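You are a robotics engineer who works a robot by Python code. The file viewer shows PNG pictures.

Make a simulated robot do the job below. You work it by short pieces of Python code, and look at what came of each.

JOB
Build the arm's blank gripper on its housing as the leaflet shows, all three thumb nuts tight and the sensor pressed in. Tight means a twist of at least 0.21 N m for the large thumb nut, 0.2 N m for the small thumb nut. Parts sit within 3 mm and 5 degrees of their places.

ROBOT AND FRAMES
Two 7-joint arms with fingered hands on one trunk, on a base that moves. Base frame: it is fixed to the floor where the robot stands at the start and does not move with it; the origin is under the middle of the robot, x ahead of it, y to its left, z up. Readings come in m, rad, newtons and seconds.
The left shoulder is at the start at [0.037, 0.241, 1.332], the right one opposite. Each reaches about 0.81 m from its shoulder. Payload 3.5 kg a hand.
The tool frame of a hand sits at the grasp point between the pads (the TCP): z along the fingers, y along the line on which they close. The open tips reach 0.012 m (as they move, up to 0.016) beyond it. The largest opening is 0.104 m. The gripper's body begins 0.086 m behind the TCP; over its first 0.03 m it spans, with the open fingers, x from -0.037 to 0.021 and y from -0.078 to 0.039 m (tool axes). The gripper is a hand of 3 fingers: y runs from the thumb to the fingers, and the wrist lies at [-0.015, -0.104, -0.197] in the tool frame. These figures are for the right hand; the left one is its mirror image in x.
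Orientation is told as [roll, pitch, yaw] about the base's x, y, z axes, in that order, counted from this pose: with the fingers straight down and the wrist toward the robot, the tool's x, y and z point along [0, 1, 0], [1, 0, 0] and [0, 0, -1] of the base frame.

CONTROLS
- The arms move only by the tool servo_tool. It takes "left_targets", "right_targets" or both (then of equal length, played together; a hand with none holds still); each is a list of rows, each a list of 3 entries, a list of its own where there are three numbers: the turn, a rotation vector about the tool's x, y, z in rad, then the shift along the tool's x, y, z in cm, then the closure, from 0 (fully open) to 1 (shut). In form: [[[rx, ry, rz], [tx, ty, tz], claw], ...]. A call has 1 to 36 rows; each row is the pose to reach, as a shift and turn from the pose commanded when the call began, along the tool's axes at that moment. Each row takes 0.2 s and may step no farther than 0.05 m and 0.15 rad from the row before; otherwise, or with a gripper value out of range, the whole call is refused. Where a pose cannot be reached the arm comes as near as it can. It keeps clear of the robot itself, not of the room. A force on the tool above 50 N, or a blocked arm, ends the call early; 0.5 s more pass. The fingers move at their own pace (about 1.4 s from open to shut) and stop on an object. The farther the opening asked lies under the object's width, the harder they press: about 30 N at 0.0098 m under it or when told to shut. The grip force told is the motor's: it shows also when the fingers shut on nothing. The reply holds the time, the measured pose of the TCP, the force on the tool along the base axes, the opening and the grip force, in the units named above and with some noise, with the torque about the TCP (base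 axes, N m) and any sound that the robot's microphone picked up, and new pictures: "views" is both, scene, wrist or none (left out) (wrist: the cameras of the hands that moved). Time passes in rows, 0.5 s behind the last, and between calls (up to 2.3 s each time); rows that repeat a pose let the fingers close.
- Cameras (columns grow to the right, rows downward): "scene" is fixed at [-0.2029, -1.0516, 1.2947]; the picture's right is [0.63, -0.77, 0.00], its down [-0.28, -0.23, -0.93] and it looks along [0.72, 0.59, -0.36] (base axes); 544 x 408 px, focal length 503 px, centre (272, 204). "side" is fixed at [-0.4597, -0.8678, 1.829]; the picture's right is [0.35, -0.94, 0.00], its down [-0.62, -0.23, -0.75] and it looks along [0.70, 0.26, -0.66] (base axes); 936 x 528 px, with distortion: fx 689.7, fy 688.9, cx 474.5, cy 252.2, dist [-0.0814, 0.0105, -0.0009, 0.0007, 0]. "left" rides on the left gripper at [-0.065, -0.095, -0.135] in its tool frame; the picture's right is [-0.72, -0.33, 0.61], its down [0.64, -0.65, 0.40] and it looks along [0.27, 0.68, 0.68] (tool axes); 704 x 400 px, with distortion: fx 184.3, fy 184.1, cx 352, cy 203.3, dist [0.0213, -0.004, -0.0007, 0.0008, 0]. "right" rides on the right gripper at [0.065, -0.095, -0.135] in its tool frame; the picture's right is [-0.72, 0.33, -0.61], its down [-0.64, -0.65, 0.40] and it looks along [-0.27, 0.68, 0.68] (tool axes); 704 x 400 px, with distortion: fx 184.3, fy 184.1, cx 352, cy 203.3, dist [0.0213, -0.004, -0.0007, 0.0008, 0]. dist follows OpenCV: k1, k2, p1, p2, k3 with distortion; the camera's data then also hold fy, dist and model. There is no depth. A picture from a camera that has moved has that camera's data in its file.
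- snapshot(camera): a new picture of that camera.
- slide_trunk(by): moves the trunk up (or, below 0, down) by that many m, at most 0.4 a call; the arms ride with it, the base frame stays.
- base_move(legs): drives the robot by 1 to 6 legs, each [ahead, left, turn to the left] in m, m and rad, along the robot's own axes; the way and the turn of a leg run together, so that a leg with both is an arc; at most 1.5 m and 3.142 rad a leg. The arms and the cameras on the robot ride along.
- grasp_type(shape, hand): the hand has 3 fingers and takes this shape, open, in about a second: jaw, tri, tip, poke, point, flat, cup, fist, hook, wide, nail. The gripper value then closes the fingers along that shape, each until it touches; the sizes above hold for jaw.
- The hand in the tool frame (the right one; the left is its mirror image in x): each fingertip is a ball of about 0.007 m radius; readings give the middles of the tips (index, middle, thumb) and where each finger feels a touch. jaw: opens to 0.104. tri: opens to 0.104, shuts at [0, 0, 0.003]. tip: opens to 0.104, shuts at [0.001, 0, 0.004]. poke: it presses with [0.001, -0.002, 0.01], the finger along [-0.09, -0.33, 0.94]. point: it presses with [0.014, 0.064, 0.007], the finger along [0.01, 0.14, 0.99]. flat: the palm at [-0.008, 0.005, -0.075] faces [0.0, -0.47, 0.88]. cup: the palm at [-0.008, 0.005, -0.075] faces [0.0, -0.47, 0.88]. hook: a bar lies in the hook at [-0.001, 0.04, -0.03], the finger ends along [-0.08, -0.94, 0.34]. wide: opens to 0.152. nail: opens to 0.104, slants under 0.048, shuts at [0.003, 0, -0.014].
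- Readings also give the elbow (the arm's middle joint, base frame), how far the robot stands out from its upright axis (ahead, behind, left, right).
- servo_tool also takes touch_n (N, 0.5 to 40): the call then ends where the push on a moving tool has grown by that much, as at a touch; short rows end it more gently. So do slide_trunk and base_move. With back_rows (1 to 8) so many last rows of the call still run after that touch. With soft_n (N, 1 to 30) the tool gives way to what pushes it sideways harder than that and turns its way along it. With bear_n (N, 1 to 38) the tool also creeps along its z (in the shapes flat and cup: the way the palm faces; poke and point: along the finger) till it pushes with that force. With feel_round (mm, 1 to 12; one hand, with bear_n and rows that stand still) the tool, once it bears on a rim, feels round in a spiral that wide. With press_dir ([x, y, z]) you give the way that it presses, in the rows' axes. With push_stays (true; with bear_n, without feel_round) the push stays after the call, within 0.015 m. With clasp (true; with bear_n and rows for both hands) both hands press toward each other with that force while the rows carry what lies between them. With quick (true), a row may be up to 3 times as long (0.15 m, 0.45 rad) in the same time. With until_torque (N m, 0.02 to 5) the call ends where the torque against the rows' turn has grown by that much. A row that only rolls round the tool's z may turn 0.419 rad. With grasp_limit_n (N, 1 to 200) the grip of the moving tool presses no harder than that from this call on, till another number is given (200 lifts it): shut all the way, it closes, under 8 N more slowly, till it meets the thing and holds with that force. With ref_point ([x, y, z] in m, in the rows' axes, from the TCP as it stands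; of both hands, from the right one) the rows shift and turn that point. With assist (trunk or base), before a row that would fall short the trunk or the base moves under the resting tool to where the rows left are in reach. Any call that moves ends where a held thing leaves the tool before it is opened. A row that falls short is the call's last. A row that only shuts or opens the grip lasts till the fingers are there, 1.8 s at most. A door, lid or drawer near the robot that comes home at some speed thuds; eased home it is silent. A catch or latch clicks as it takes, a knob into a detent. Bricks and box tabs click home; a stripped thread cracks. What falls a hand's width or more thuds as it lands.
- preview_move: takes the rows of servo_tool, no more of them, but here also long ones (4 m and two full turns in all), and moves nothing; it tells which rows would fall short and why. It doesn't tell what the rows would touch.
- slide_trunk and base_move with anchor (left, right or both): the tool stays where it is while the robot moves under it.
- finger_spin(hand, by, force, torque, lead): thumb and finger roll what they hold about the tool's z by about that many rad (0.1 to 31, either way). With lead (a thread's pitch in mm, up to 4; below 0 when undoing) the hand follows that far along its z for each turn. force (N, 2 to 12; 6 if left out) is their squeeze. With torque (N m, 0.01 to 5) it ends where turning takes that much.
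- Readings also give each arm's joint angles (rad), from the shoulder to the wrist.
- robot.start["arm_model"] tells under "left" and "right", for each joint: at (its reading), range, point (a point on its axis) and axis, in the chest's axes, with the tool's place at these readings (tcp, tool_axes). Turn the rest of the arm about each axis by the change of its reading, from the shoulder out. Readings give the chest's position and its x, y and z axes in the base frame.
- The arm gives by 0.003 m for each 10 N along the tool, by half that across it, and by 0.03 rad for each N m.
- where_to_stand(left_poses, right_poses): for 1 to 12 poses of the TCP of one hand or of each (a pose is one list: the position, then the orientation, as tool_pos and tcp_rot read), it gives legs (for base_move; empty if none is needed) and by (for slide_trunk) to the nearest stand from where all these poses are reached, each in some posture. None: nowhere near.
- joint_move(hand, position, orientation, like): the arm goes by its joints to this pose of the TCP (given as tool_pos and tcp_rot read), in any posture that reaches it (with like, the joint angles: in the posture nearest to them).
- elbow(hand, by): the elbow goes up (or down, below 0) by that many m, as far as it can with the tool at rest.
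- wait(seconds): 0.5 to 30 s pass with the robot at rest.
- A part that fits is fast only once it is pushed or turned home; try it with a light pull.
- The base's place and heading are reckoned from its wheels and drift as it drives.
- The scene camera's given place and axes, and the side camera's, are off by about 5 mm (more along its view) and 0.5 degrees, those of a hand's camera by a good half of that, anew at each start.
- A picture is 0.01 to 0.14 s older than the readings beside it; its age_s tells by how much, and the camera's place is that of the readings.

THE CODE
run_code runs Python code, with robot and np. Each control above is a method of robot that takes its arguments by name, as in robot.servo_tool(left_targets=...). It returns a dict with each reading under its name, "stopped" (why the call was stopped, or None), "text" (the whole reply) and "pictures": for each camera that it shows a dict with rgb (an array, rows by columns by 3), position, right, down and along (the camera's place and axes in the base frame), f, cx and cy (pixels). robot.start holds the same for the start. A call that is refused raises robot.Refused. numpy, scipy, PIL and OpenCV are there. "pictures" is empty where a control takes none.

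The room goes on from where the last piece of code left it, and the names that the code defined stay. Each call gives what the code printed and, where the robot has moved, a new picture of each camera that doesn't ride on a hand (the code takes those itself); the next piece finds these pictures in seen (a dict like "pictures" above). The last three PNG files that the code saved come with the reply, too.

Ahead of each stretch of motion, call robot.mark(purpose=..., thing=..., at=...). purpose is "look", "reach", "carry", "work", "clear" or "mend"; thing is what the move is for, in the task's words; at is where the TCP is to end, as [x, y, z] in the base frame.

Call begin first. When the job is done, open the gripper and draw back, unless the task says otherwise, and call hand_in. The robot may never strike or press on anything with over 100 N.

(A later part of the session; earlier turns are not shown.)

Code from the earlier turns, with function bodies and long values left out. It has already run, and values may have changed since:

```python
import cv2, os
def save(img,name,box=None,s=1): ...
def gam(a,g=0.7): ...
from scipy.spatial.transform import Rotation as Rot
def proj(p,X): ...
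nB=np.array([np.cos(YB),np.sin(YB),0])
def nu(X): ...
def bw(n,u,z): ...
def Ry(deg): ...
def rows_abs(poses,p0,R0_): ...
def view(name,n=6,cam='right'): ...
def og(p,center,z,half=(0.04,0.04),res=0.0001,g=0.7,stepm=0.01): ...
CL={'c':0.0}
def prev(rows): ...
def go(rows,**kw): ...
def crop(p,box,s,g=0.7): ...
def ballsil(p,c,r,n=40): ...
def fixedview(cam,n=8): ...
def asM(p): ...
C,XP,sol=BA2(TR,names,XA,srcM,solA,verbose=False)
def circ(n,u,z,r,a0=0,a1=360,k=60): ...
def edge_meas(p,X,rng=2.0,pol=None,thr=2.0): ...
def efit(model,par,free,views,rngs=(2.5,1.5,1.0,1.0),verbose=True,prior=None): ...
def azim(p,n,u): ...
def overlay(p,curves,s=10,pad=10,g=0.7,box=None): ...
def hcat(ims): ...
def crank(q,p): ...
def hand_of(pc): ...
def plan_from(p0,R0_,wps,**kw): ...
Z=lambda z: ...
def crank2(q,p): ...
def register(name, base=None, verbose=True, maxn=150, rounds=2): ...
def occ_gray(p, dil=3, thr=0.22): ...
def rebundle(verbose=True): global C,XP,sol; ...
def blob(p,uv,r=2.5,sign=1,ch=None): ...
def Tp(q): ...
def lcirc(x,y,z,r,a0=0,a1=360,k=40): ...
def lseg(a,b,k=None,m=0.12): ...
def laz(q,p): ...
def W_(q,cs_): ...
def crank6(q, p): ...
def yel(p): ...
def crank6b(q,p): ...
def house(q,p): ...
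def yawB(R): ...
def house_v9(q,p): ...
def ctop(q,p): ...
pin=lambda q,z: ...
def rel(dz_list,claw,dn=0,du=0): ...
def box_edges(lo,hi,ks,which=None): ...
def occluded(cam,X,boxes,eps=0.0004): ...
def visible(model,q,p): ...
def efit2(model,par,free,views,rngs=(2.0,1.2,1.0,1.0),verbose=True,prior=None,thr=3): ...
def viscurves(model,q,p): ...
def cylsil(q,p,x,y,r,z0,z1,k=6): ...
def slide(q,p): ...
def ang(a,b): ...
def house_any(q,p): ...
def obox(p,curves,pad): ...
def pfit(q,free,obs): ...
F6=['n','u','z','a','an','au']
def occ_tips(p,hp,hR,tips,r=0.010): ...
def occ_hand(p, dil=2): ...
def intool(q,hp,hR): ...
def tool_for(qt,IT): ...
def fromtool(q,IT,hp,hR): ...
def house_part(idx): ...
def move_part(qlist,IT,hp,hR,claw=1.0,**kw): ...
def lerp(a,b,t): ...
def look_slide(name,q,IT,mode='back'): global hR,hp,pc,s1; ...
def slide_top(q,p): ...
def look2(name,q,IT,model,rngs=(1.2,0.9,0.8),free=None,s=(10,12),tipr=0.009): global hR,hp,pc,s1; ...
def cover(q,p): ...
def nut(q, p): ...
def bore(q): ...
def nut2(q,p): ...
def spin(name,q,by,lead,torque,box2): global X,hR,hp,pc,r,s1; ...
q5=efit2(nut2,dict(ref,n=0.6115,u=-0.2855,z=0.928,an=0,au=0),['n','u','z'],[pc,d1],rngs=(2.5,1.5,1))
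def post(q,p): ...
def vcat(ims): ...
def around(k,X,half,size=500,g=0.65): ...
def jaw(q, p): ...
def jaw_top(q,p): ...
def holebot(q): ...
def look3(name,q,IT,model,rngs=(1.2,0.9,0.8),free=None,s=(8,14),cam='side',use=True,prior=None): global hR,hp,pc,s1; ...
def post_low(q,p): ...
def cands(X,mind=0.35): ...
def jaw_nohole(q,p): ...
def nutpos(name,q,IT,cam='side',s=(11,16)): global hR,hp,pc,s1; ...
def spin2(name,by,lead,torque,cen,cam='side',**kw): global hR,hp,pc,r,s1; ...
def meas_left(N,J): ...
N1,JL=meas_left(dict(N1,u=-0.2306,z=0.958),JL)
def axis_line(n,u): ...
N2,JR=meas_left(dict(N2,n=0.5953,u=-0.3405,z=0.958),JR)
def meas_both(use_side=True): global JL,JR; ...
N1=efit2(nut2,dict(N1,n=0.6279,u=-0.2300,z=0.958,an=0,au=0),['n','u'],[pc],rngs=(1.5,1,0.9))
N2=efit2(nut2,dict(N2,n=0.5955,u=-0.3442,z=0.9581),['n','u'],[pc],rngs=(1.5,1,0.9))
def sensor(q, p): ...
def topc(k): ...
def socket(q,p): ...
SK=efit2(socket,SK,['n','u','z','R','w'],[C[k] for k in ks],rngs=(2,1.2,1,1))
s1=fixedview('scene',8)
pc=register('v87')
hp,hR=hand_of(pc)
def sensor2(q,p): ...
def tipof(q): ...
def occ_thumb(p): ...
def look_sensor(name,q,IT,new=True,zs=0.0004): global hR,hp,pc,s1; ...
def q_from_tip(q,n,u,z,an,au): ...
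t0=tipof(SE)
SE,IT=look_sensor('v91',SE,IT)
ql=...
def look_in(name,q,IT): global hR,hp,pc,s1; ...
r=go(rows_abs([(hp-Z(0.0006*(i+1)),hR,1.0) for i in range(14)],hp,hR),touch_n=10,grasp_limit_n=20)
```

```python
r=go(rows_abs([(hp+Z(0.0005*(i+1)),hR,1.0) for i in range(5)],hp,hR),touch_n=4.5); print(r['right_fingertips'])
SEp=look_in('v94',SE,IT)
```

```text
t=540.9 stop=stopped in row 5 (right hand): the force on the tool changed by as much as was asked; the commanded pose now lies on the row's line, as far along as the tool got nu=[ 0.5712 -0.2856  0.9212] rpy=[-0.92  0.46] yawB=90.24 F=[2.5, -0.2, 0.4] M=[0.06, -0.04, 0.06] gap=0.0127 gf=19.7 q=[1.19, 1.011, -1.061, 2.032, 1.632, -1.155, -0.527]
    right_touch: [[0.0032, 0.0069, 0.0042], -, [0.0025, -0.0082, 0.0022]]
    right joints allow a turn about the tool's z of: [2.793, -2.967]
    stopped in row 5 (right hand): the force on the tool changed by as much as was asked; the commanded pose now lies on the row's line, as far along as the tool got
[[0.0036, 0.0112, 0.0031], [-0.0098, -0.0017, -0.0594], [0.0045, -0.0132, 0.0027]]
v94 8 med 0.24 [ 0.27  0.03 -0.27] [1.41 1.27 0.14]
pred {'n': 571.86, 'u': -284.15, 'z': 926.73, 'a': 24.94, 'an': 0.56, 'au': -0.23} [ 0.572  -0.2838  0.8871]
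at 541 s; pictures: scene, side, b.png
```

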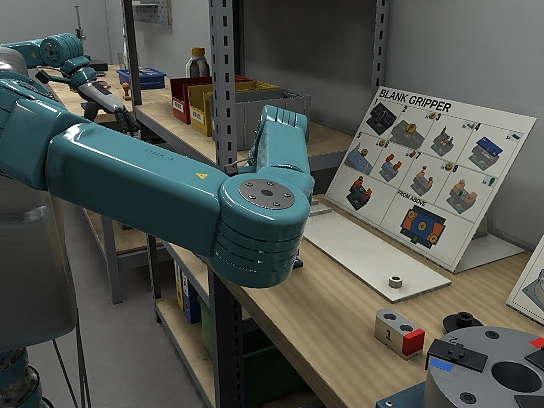

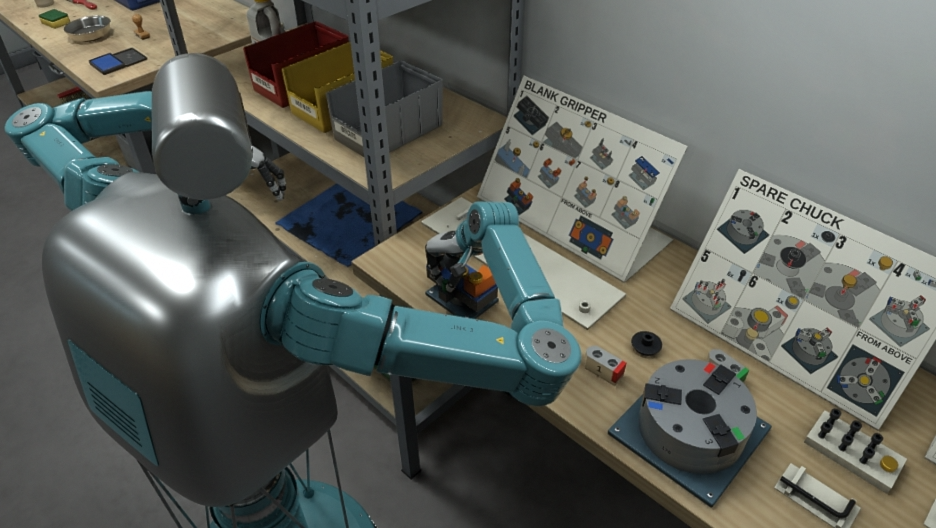

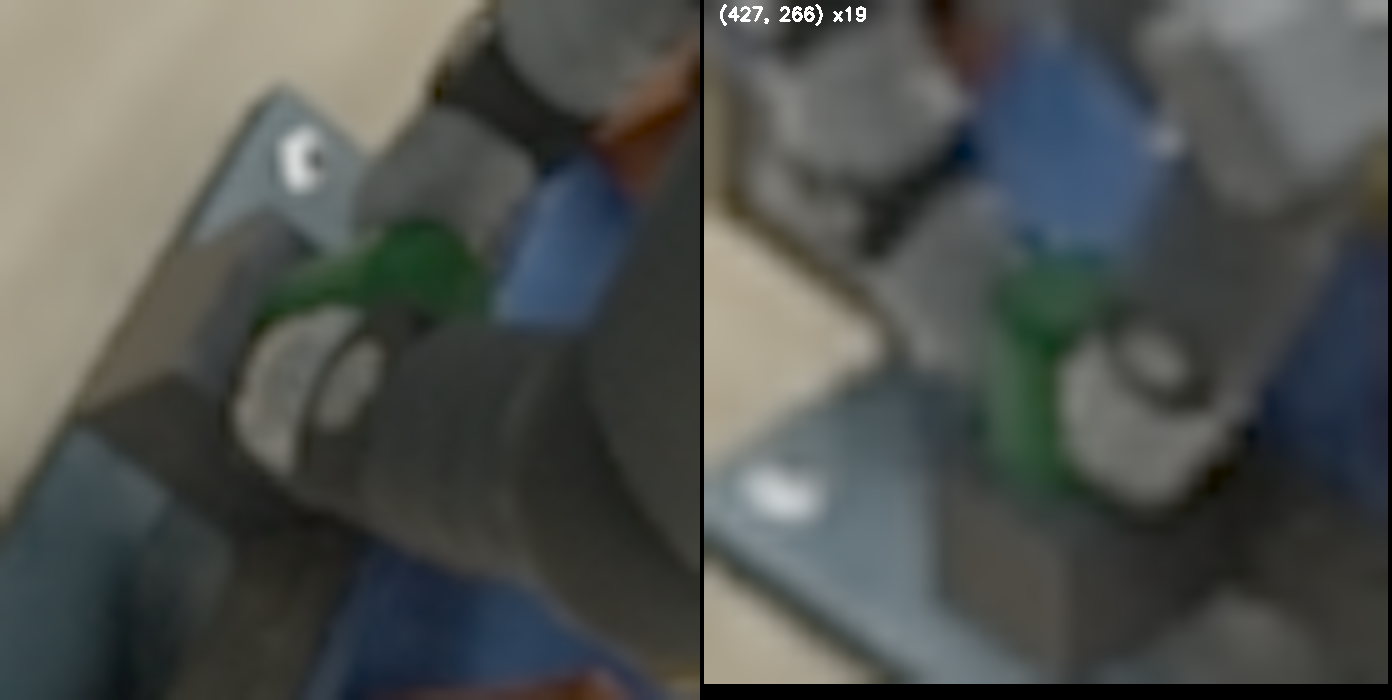

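```python
pt=bw(0.590,-0.300,1.015)
rows=[[[0,0,0],[0,0,0],0.72]]; CL['c']=0.72
wps=[(hp-0.003*nB+Z(0.02),hR,0.72),(hp-0.003*nB+Z(0.062),Ry(88),0.70),(pt,Ry(50),0.2)]
rows+=plan_from(hp,hR,wps,step=0.025,blend=0.012)
for x in rows: print(nu(hp+hR@np.array(x[1])/100),round(yawB(hR@Rot.from_rotvec(x[0]).as_matrix())),round(x[2],2))
t=prev(rows)
if 'every row' in t['text']:
    robot.mark(purpose='clear',thing='sensor',at=list(map(float,pt)))
    r=go(rows)
    v=view('v95',14); pc=register('v95'); hp,hR=hand_of(pc); print(nu(hp),yawB(hR)); s1=fixedview('side',12)
    meas_both(False)
    save(hcat([around(pc,bw(0.605,-0.2857,0.925),0.095,900,0.6),around(s1,bw(0.605,-0.2857,0.925),0.095,800,0.6)]),'b.png')
```

```text
[ 0.5724 -0.2837  0.9218] 90 0.72
[ 0.5707 -0.2837  0.9335] 90 0.72
[ 0.5694 -0.2837  0.9571] 89 0.71
[ 0.5697 -0.2839  0.979 ] 88 0.7
[ 0.5722 -0.2859  0.9881] 83 0.63
[ 0.5755 -0.2885  0.993 ] 77 0.55
[ 0.5787 -0.291   0.9979] 71 0.47
[ 0.5819 -0.2936  1.0028] 65 0.4
[ 0.5852 -0.2962  1.0077] 59 0.32
[ 0.5884 -0.2987  1.0126] 53 0.24
[ 0.59  -0.3    1.015] 50 0.2
11 ['every row is in reach']
t=544.4 stop=None nu=[ 0.5862 -0.302   1.0165] rpy=[-0.23  0.29] yawB=49.96 F=[-0.4, 0.2, -0.2] M=[-0.03, 0.05, -0.02] gap=0.0829 gf=0.0 q=[1.379, 1.082, -0.972, 2.246, 1.367, -1.304, 0.405]
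    right joints allow a turn about the tool's z of: [2.443, -3.316]
v95 20 med 0.15 [ 0.08 -0.03  0.06] [ 0.82 -0.1  -1.04]
[ 0.587  -0.3016  1.0151] 49.898319330579774
{'n': 627.05, 'u': -230.99, 'a': 88.52} n 105 med 0.212
{'n': 595.05, 'u': -339.48, 'a': 266.0} n 50 med 0.178
at 544 s; pictures: scene, side, a.png, b.png
```

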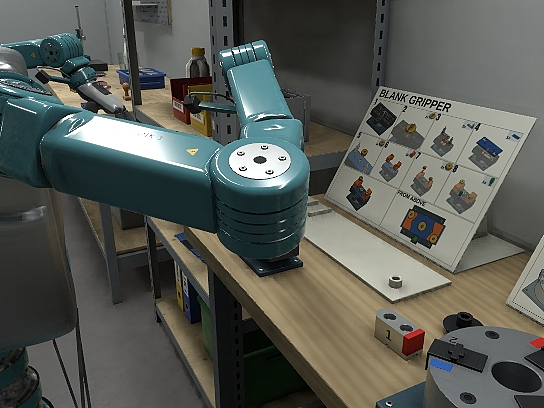

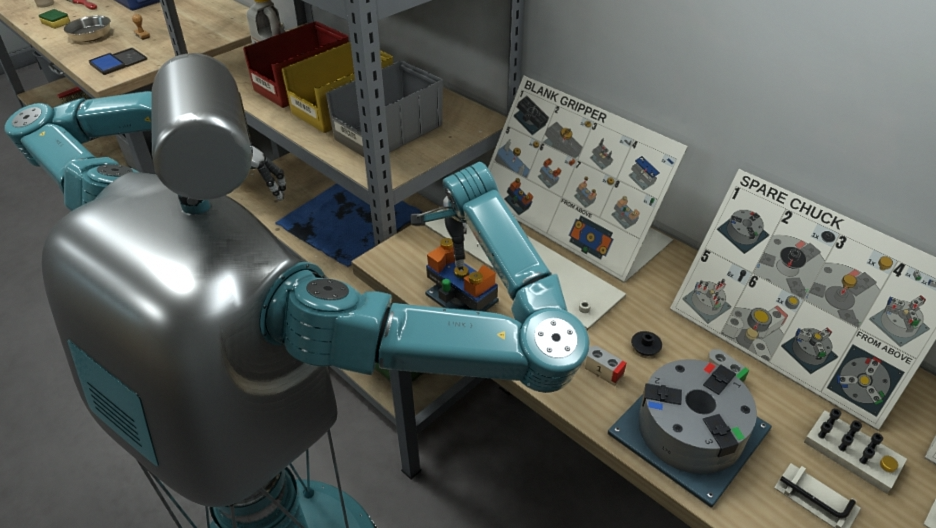

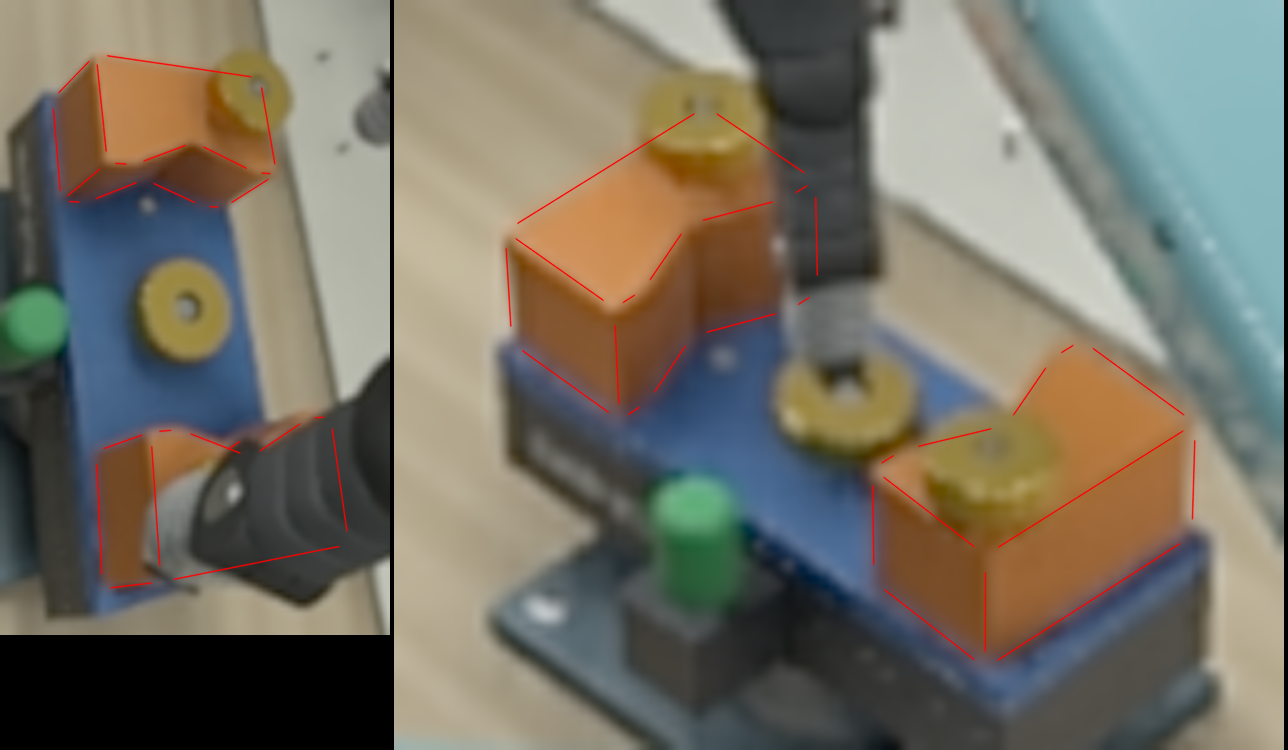

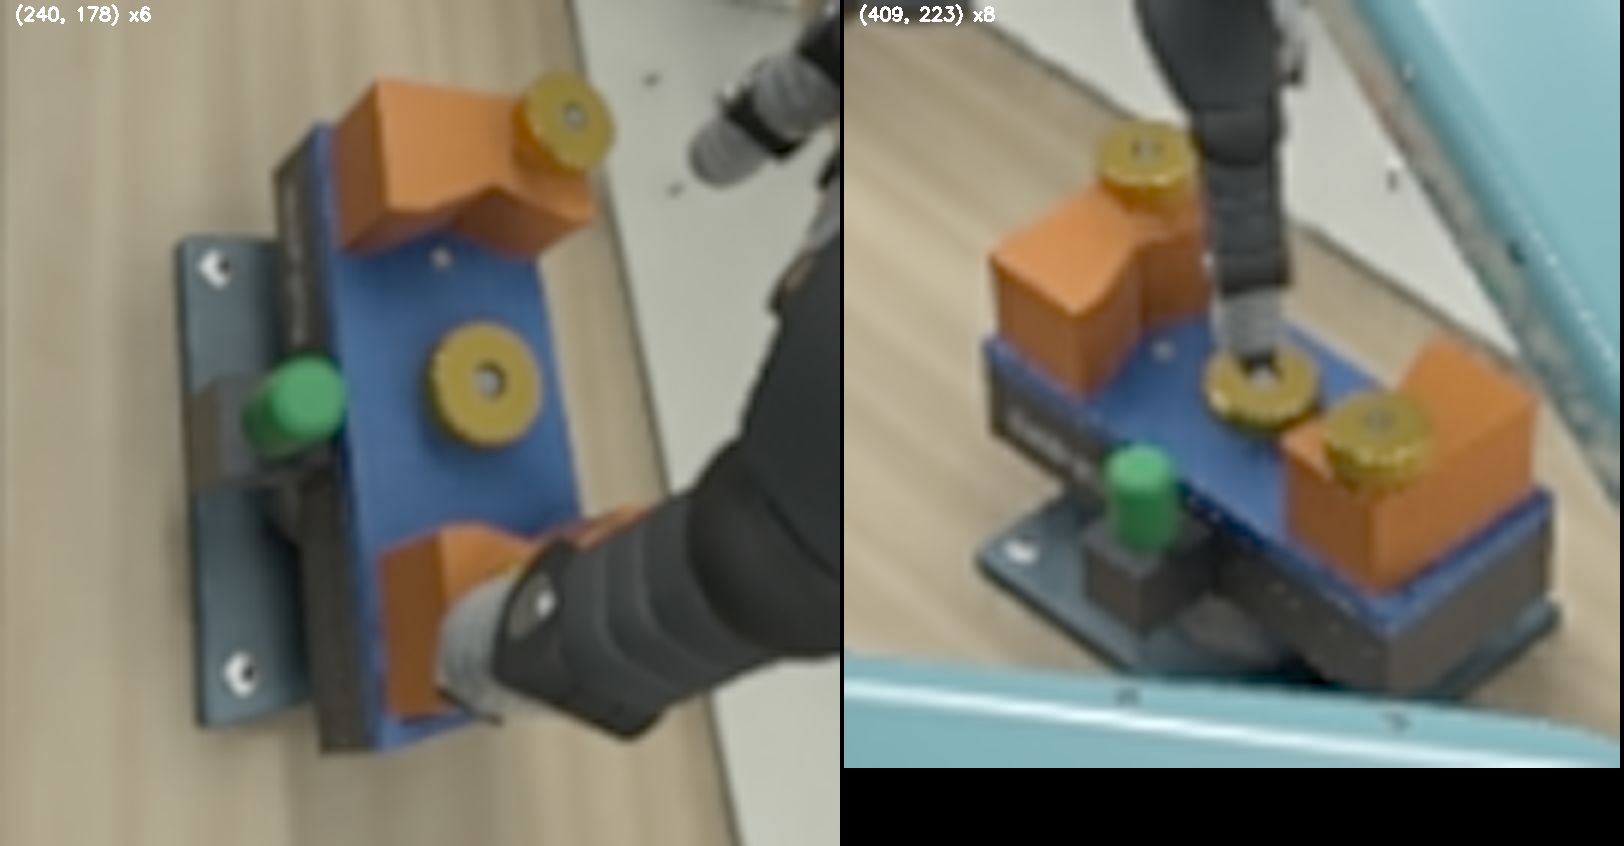

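```python
pt=bw(0.645,-0.41,1.11)
rows=plan_from(hp,hR,[(pt,Ry(35),0.0)],step=0.03,blend=0.012)
t=prev(rows)
if 'every row' in t['text']:
    robot.mark(purpose='clear',thing='blank gripper',at=list(map(float,pt)))
    r=go(rows); print(nu(r['right_elbow']))
    v=view('v96',20); pc=register('v96'); hp,hR=hand_of(pc); print(nu(hp),yawB(hR)); s1=fixedview('side',20); sc=fixedview('scene',20)
    X=bw(0.605,-0.2857,0.925)
    save(hcat([around(pc,X,0.095,600,0.6),around(s1,X,0.095,600,0.6),around(sc,X,0.095,600,0.6)]),'b.png')
```

```text
7 ['every row is in reach']
t=546.2 stop=None nu=[ 0.645  -0.4094  1.1107] rpy=[-0.23  0.  ] yawB=35.35 F=[-1.0, 1.0, -1.1] M=[0.03, 0.03, 0.0] gap=0.0986 gf=0.0 q=[1.539, 1.203, -0.848, 1.958, 1.532, -1.48, 0.272]
    right joints allow a turn about the tool's z of: [2.967, -2.269]
[ 0.4023 -0.6587  1.1634]
v96 202 med 0.07 [-0.01 -0.07 -0.03] [-0.33 -0.8   0.68]
[ 0.6447 -0.411   1.1105] 35.2364961872255
at 546 s; pictures: scene, side, b.png
```

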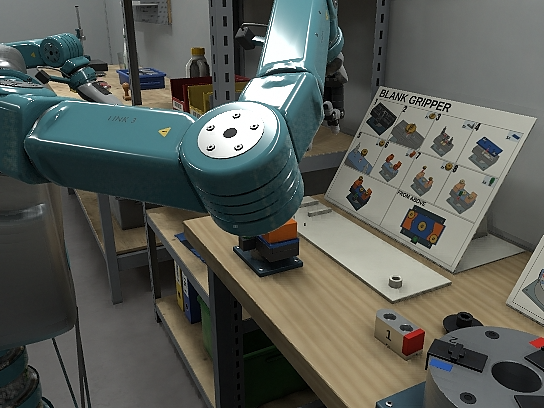

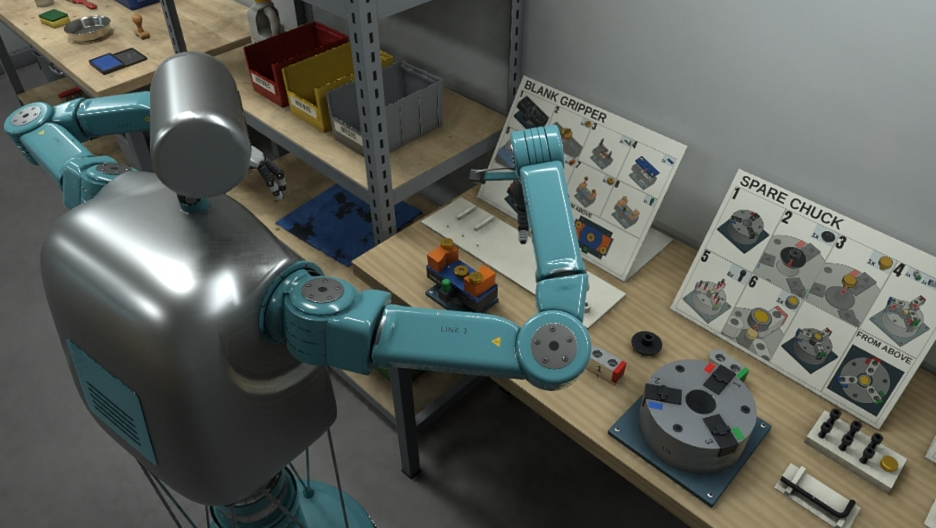

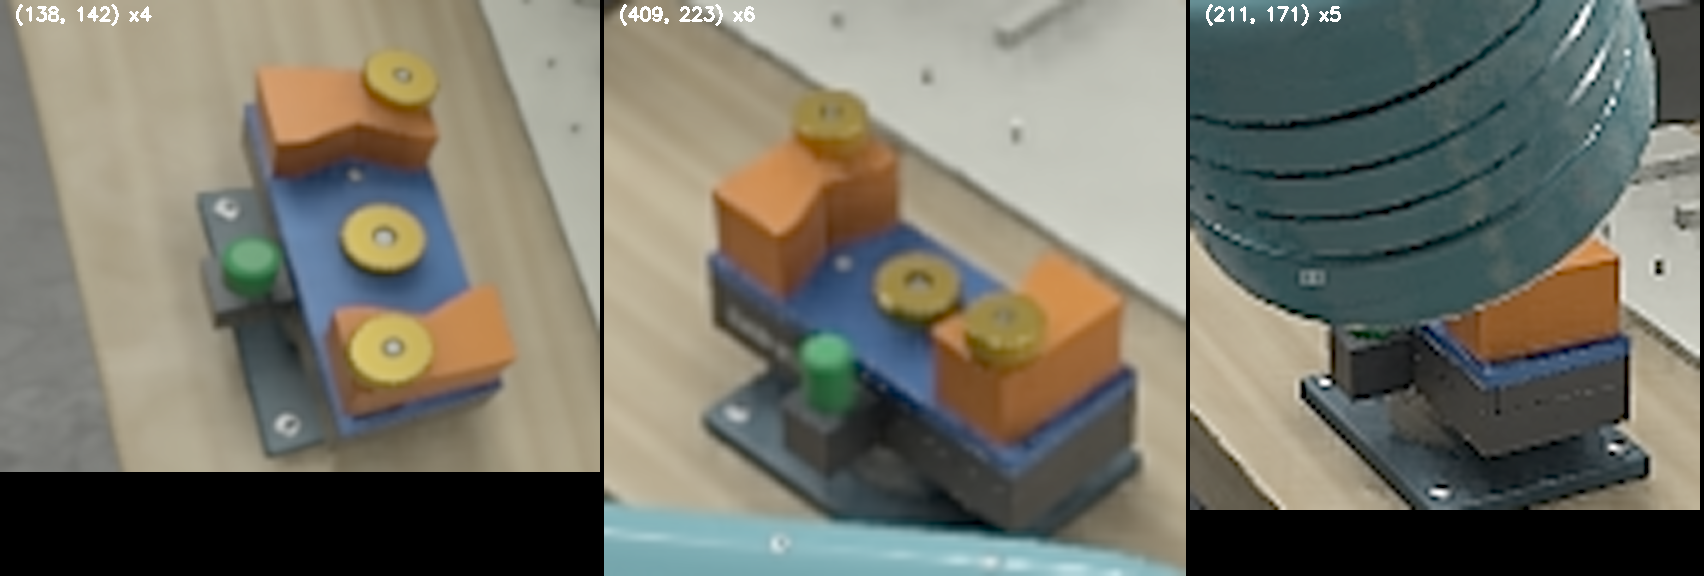

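```python
JR=dict(JR,a=268)
for p in (pc,s1):
    p['occ']=np.zeros(p['rgb'].shape[:2],np.uint8)
    for J in (JL,JR): cv2.fillPoly(p['occ'],[proj(p,ballsil(p,Tp(J)[0]+Z(0.008),0.0150)).round().astype(np.int32)],1)
print('jaws'); JLf=efit2(jaw_nohole,dict(JL,z=0.9456,an=0,au=0),F6,[pc,s1],rngs=(1.5,1,1)); JRf=efit2(jaw_nohole,dict(JR,z=0.9456,an=0,au=0),F6,[pc,s1],rngs=(1.5,1,1))
for vs in ([pc],[s1]): efit2(jaw_nohole,JRf,['n','u','a'],vs,rngs=(1,1))
for J in (JLf,JRf):
    o,R=Tp(J); print('centre',nu(o+R@np.array([-0.005,0.0161,0])))
for p in (pc,s1): p['occ']=np.zeros(p['rgb'].shape[:2],np.uint8)
print('nuts'); NN1=efit2(nut2,dict(N1,u=-0.2313,z=0.958),['n','u','z'],[pc,s1],rngs=(1.5,1,1)); NN2=efit2(nut2,dict(N2,n=0.5953,u=-0.3397,z=0.958),['n','u','z'],[pc,s1],rngs=(1.5,1,1)); NL=efit2(nut2,q5,['n','u','z'],[pc,s1],rngs=(1.5,1,1))
print('sensor'); SF=efit2(sensor,dict(SE,n=SK['n'],u=SK['u'],z=0.9256,an=0,au=0,R=0.0076,h=0.0218),['n','u','z'],[pc,s1,C['v95']],rngs=(1.5,1,1))
cur_=lambda p: viscurves(jaw_nohole,JLf,p)+viscurves(jaw_nohole,JRf,p)+sum([viscurves(nut2,q,p) for q in (NN1,NN2,NL)],[])+viscurves(sensor,SF,p)
save(hcat([overlay(pc,cur_(pc),9,8,0.6),overlay(s1,cur_(s1),11,8,0.6)]),'a.png')
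save(hcat([og(pc,(0.605,-0.2857),0.9456,(0.05,0.085),0.0002,0.6),og(pc,(0.605,-0.2857),0.9145,(0.05,0.085),0.0002,0.6)]),'b.png')
# rest of the bench against the first pictures
d0=C['D0']['rgbf']; s0_=C['S0']['rgbf']
save(vcat([hcat([gam(d0[280:528,560:936],0.7),gam(s1['rgbf'][280:528,560:936],0.7)]),hcat([gam(s0_[220:408,330:544],0.7),gam(sc['rgbf'][220:408,330:544],0.7)])]),'c.png')
```

```text
jaws
{'n': 627.35, 'u': -230.8, 'z': 945.36, 'a': 87.64, 'an': 0.7, 'au': -2.12} n 212 med 0.123
{'n': 595.51, 'u': -339.06, 'z': 945.15, 'a': 268.21, 'an': -0.59, 'au': 0.28} n 186 med 0.148
{'n': 595.5, 'u': -339.04, 'a': 268.39} n 93 med 0.121
{'n': 595.65, 'u': -339.04, 'a': 267.77} n 92 med 0.121
centre [ 0.6111 -0.2351  0.9447]
centre [ 0.6118 -0.3346  0.945 ]
nuts
{'n': 626.95, 'u': -231.06, 'z': 958.24} n 133 med 0.153
{'n': 595.27, 'u': -339.59, 'z': 959.11} n 116 med 0.196
{'n': 611.72, 'u': -285.57, 'z': 928.67} n 118 med 0.159
sensor
{'n': 570.38, 'u': -285.75, 'z': 926.49} n 173 med 0.238
at 546 s; pictures: a.png, b.png, c.png
```

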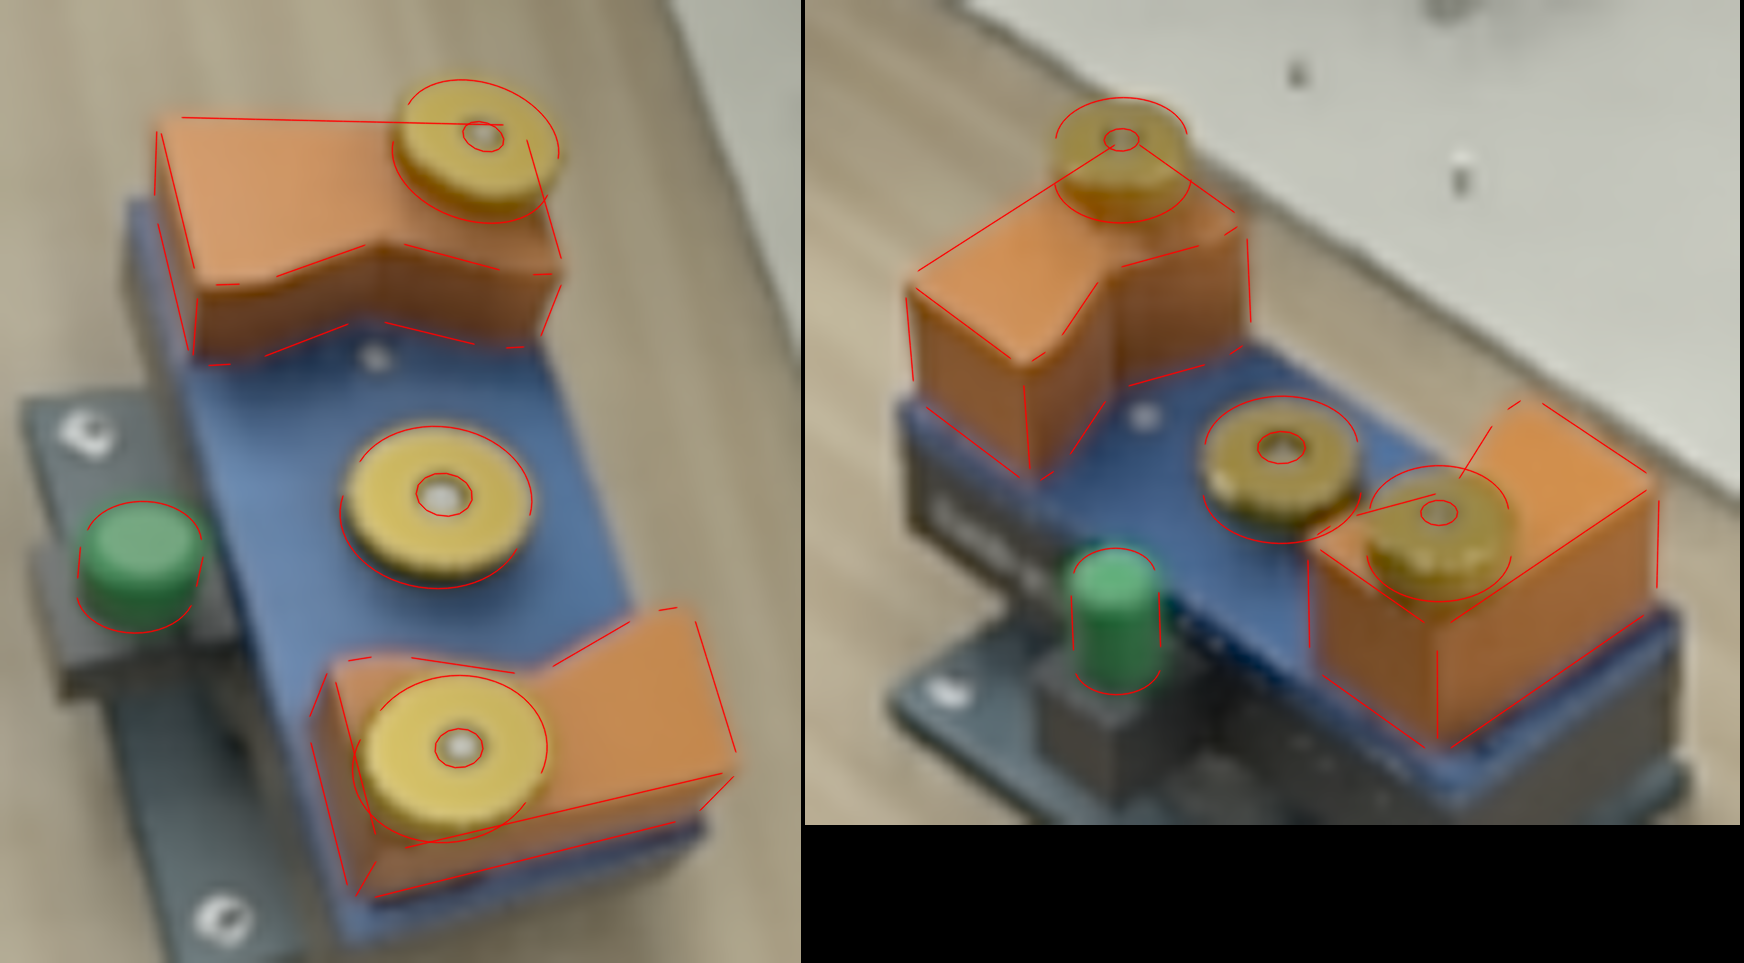

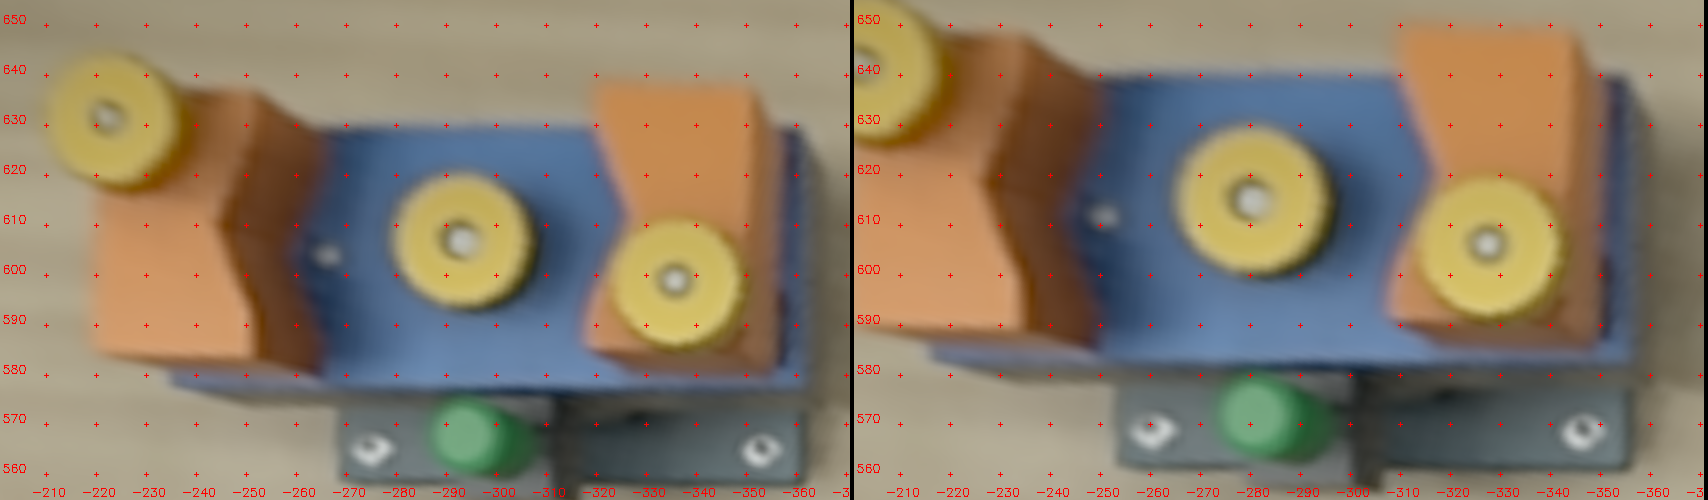

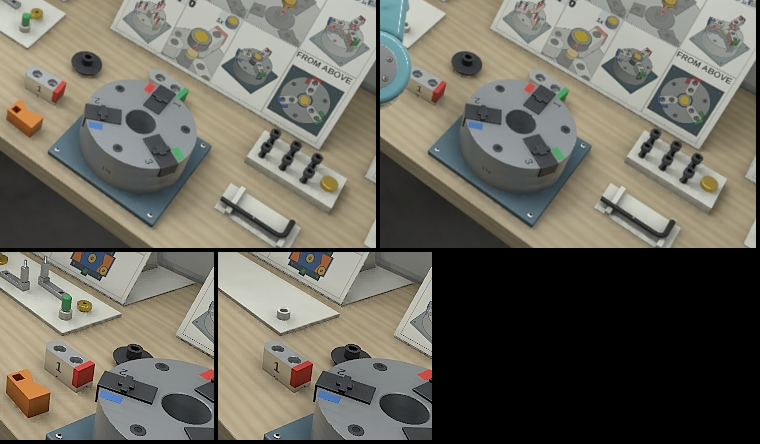

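Request:
hand_in()

```text
Handed in.
```

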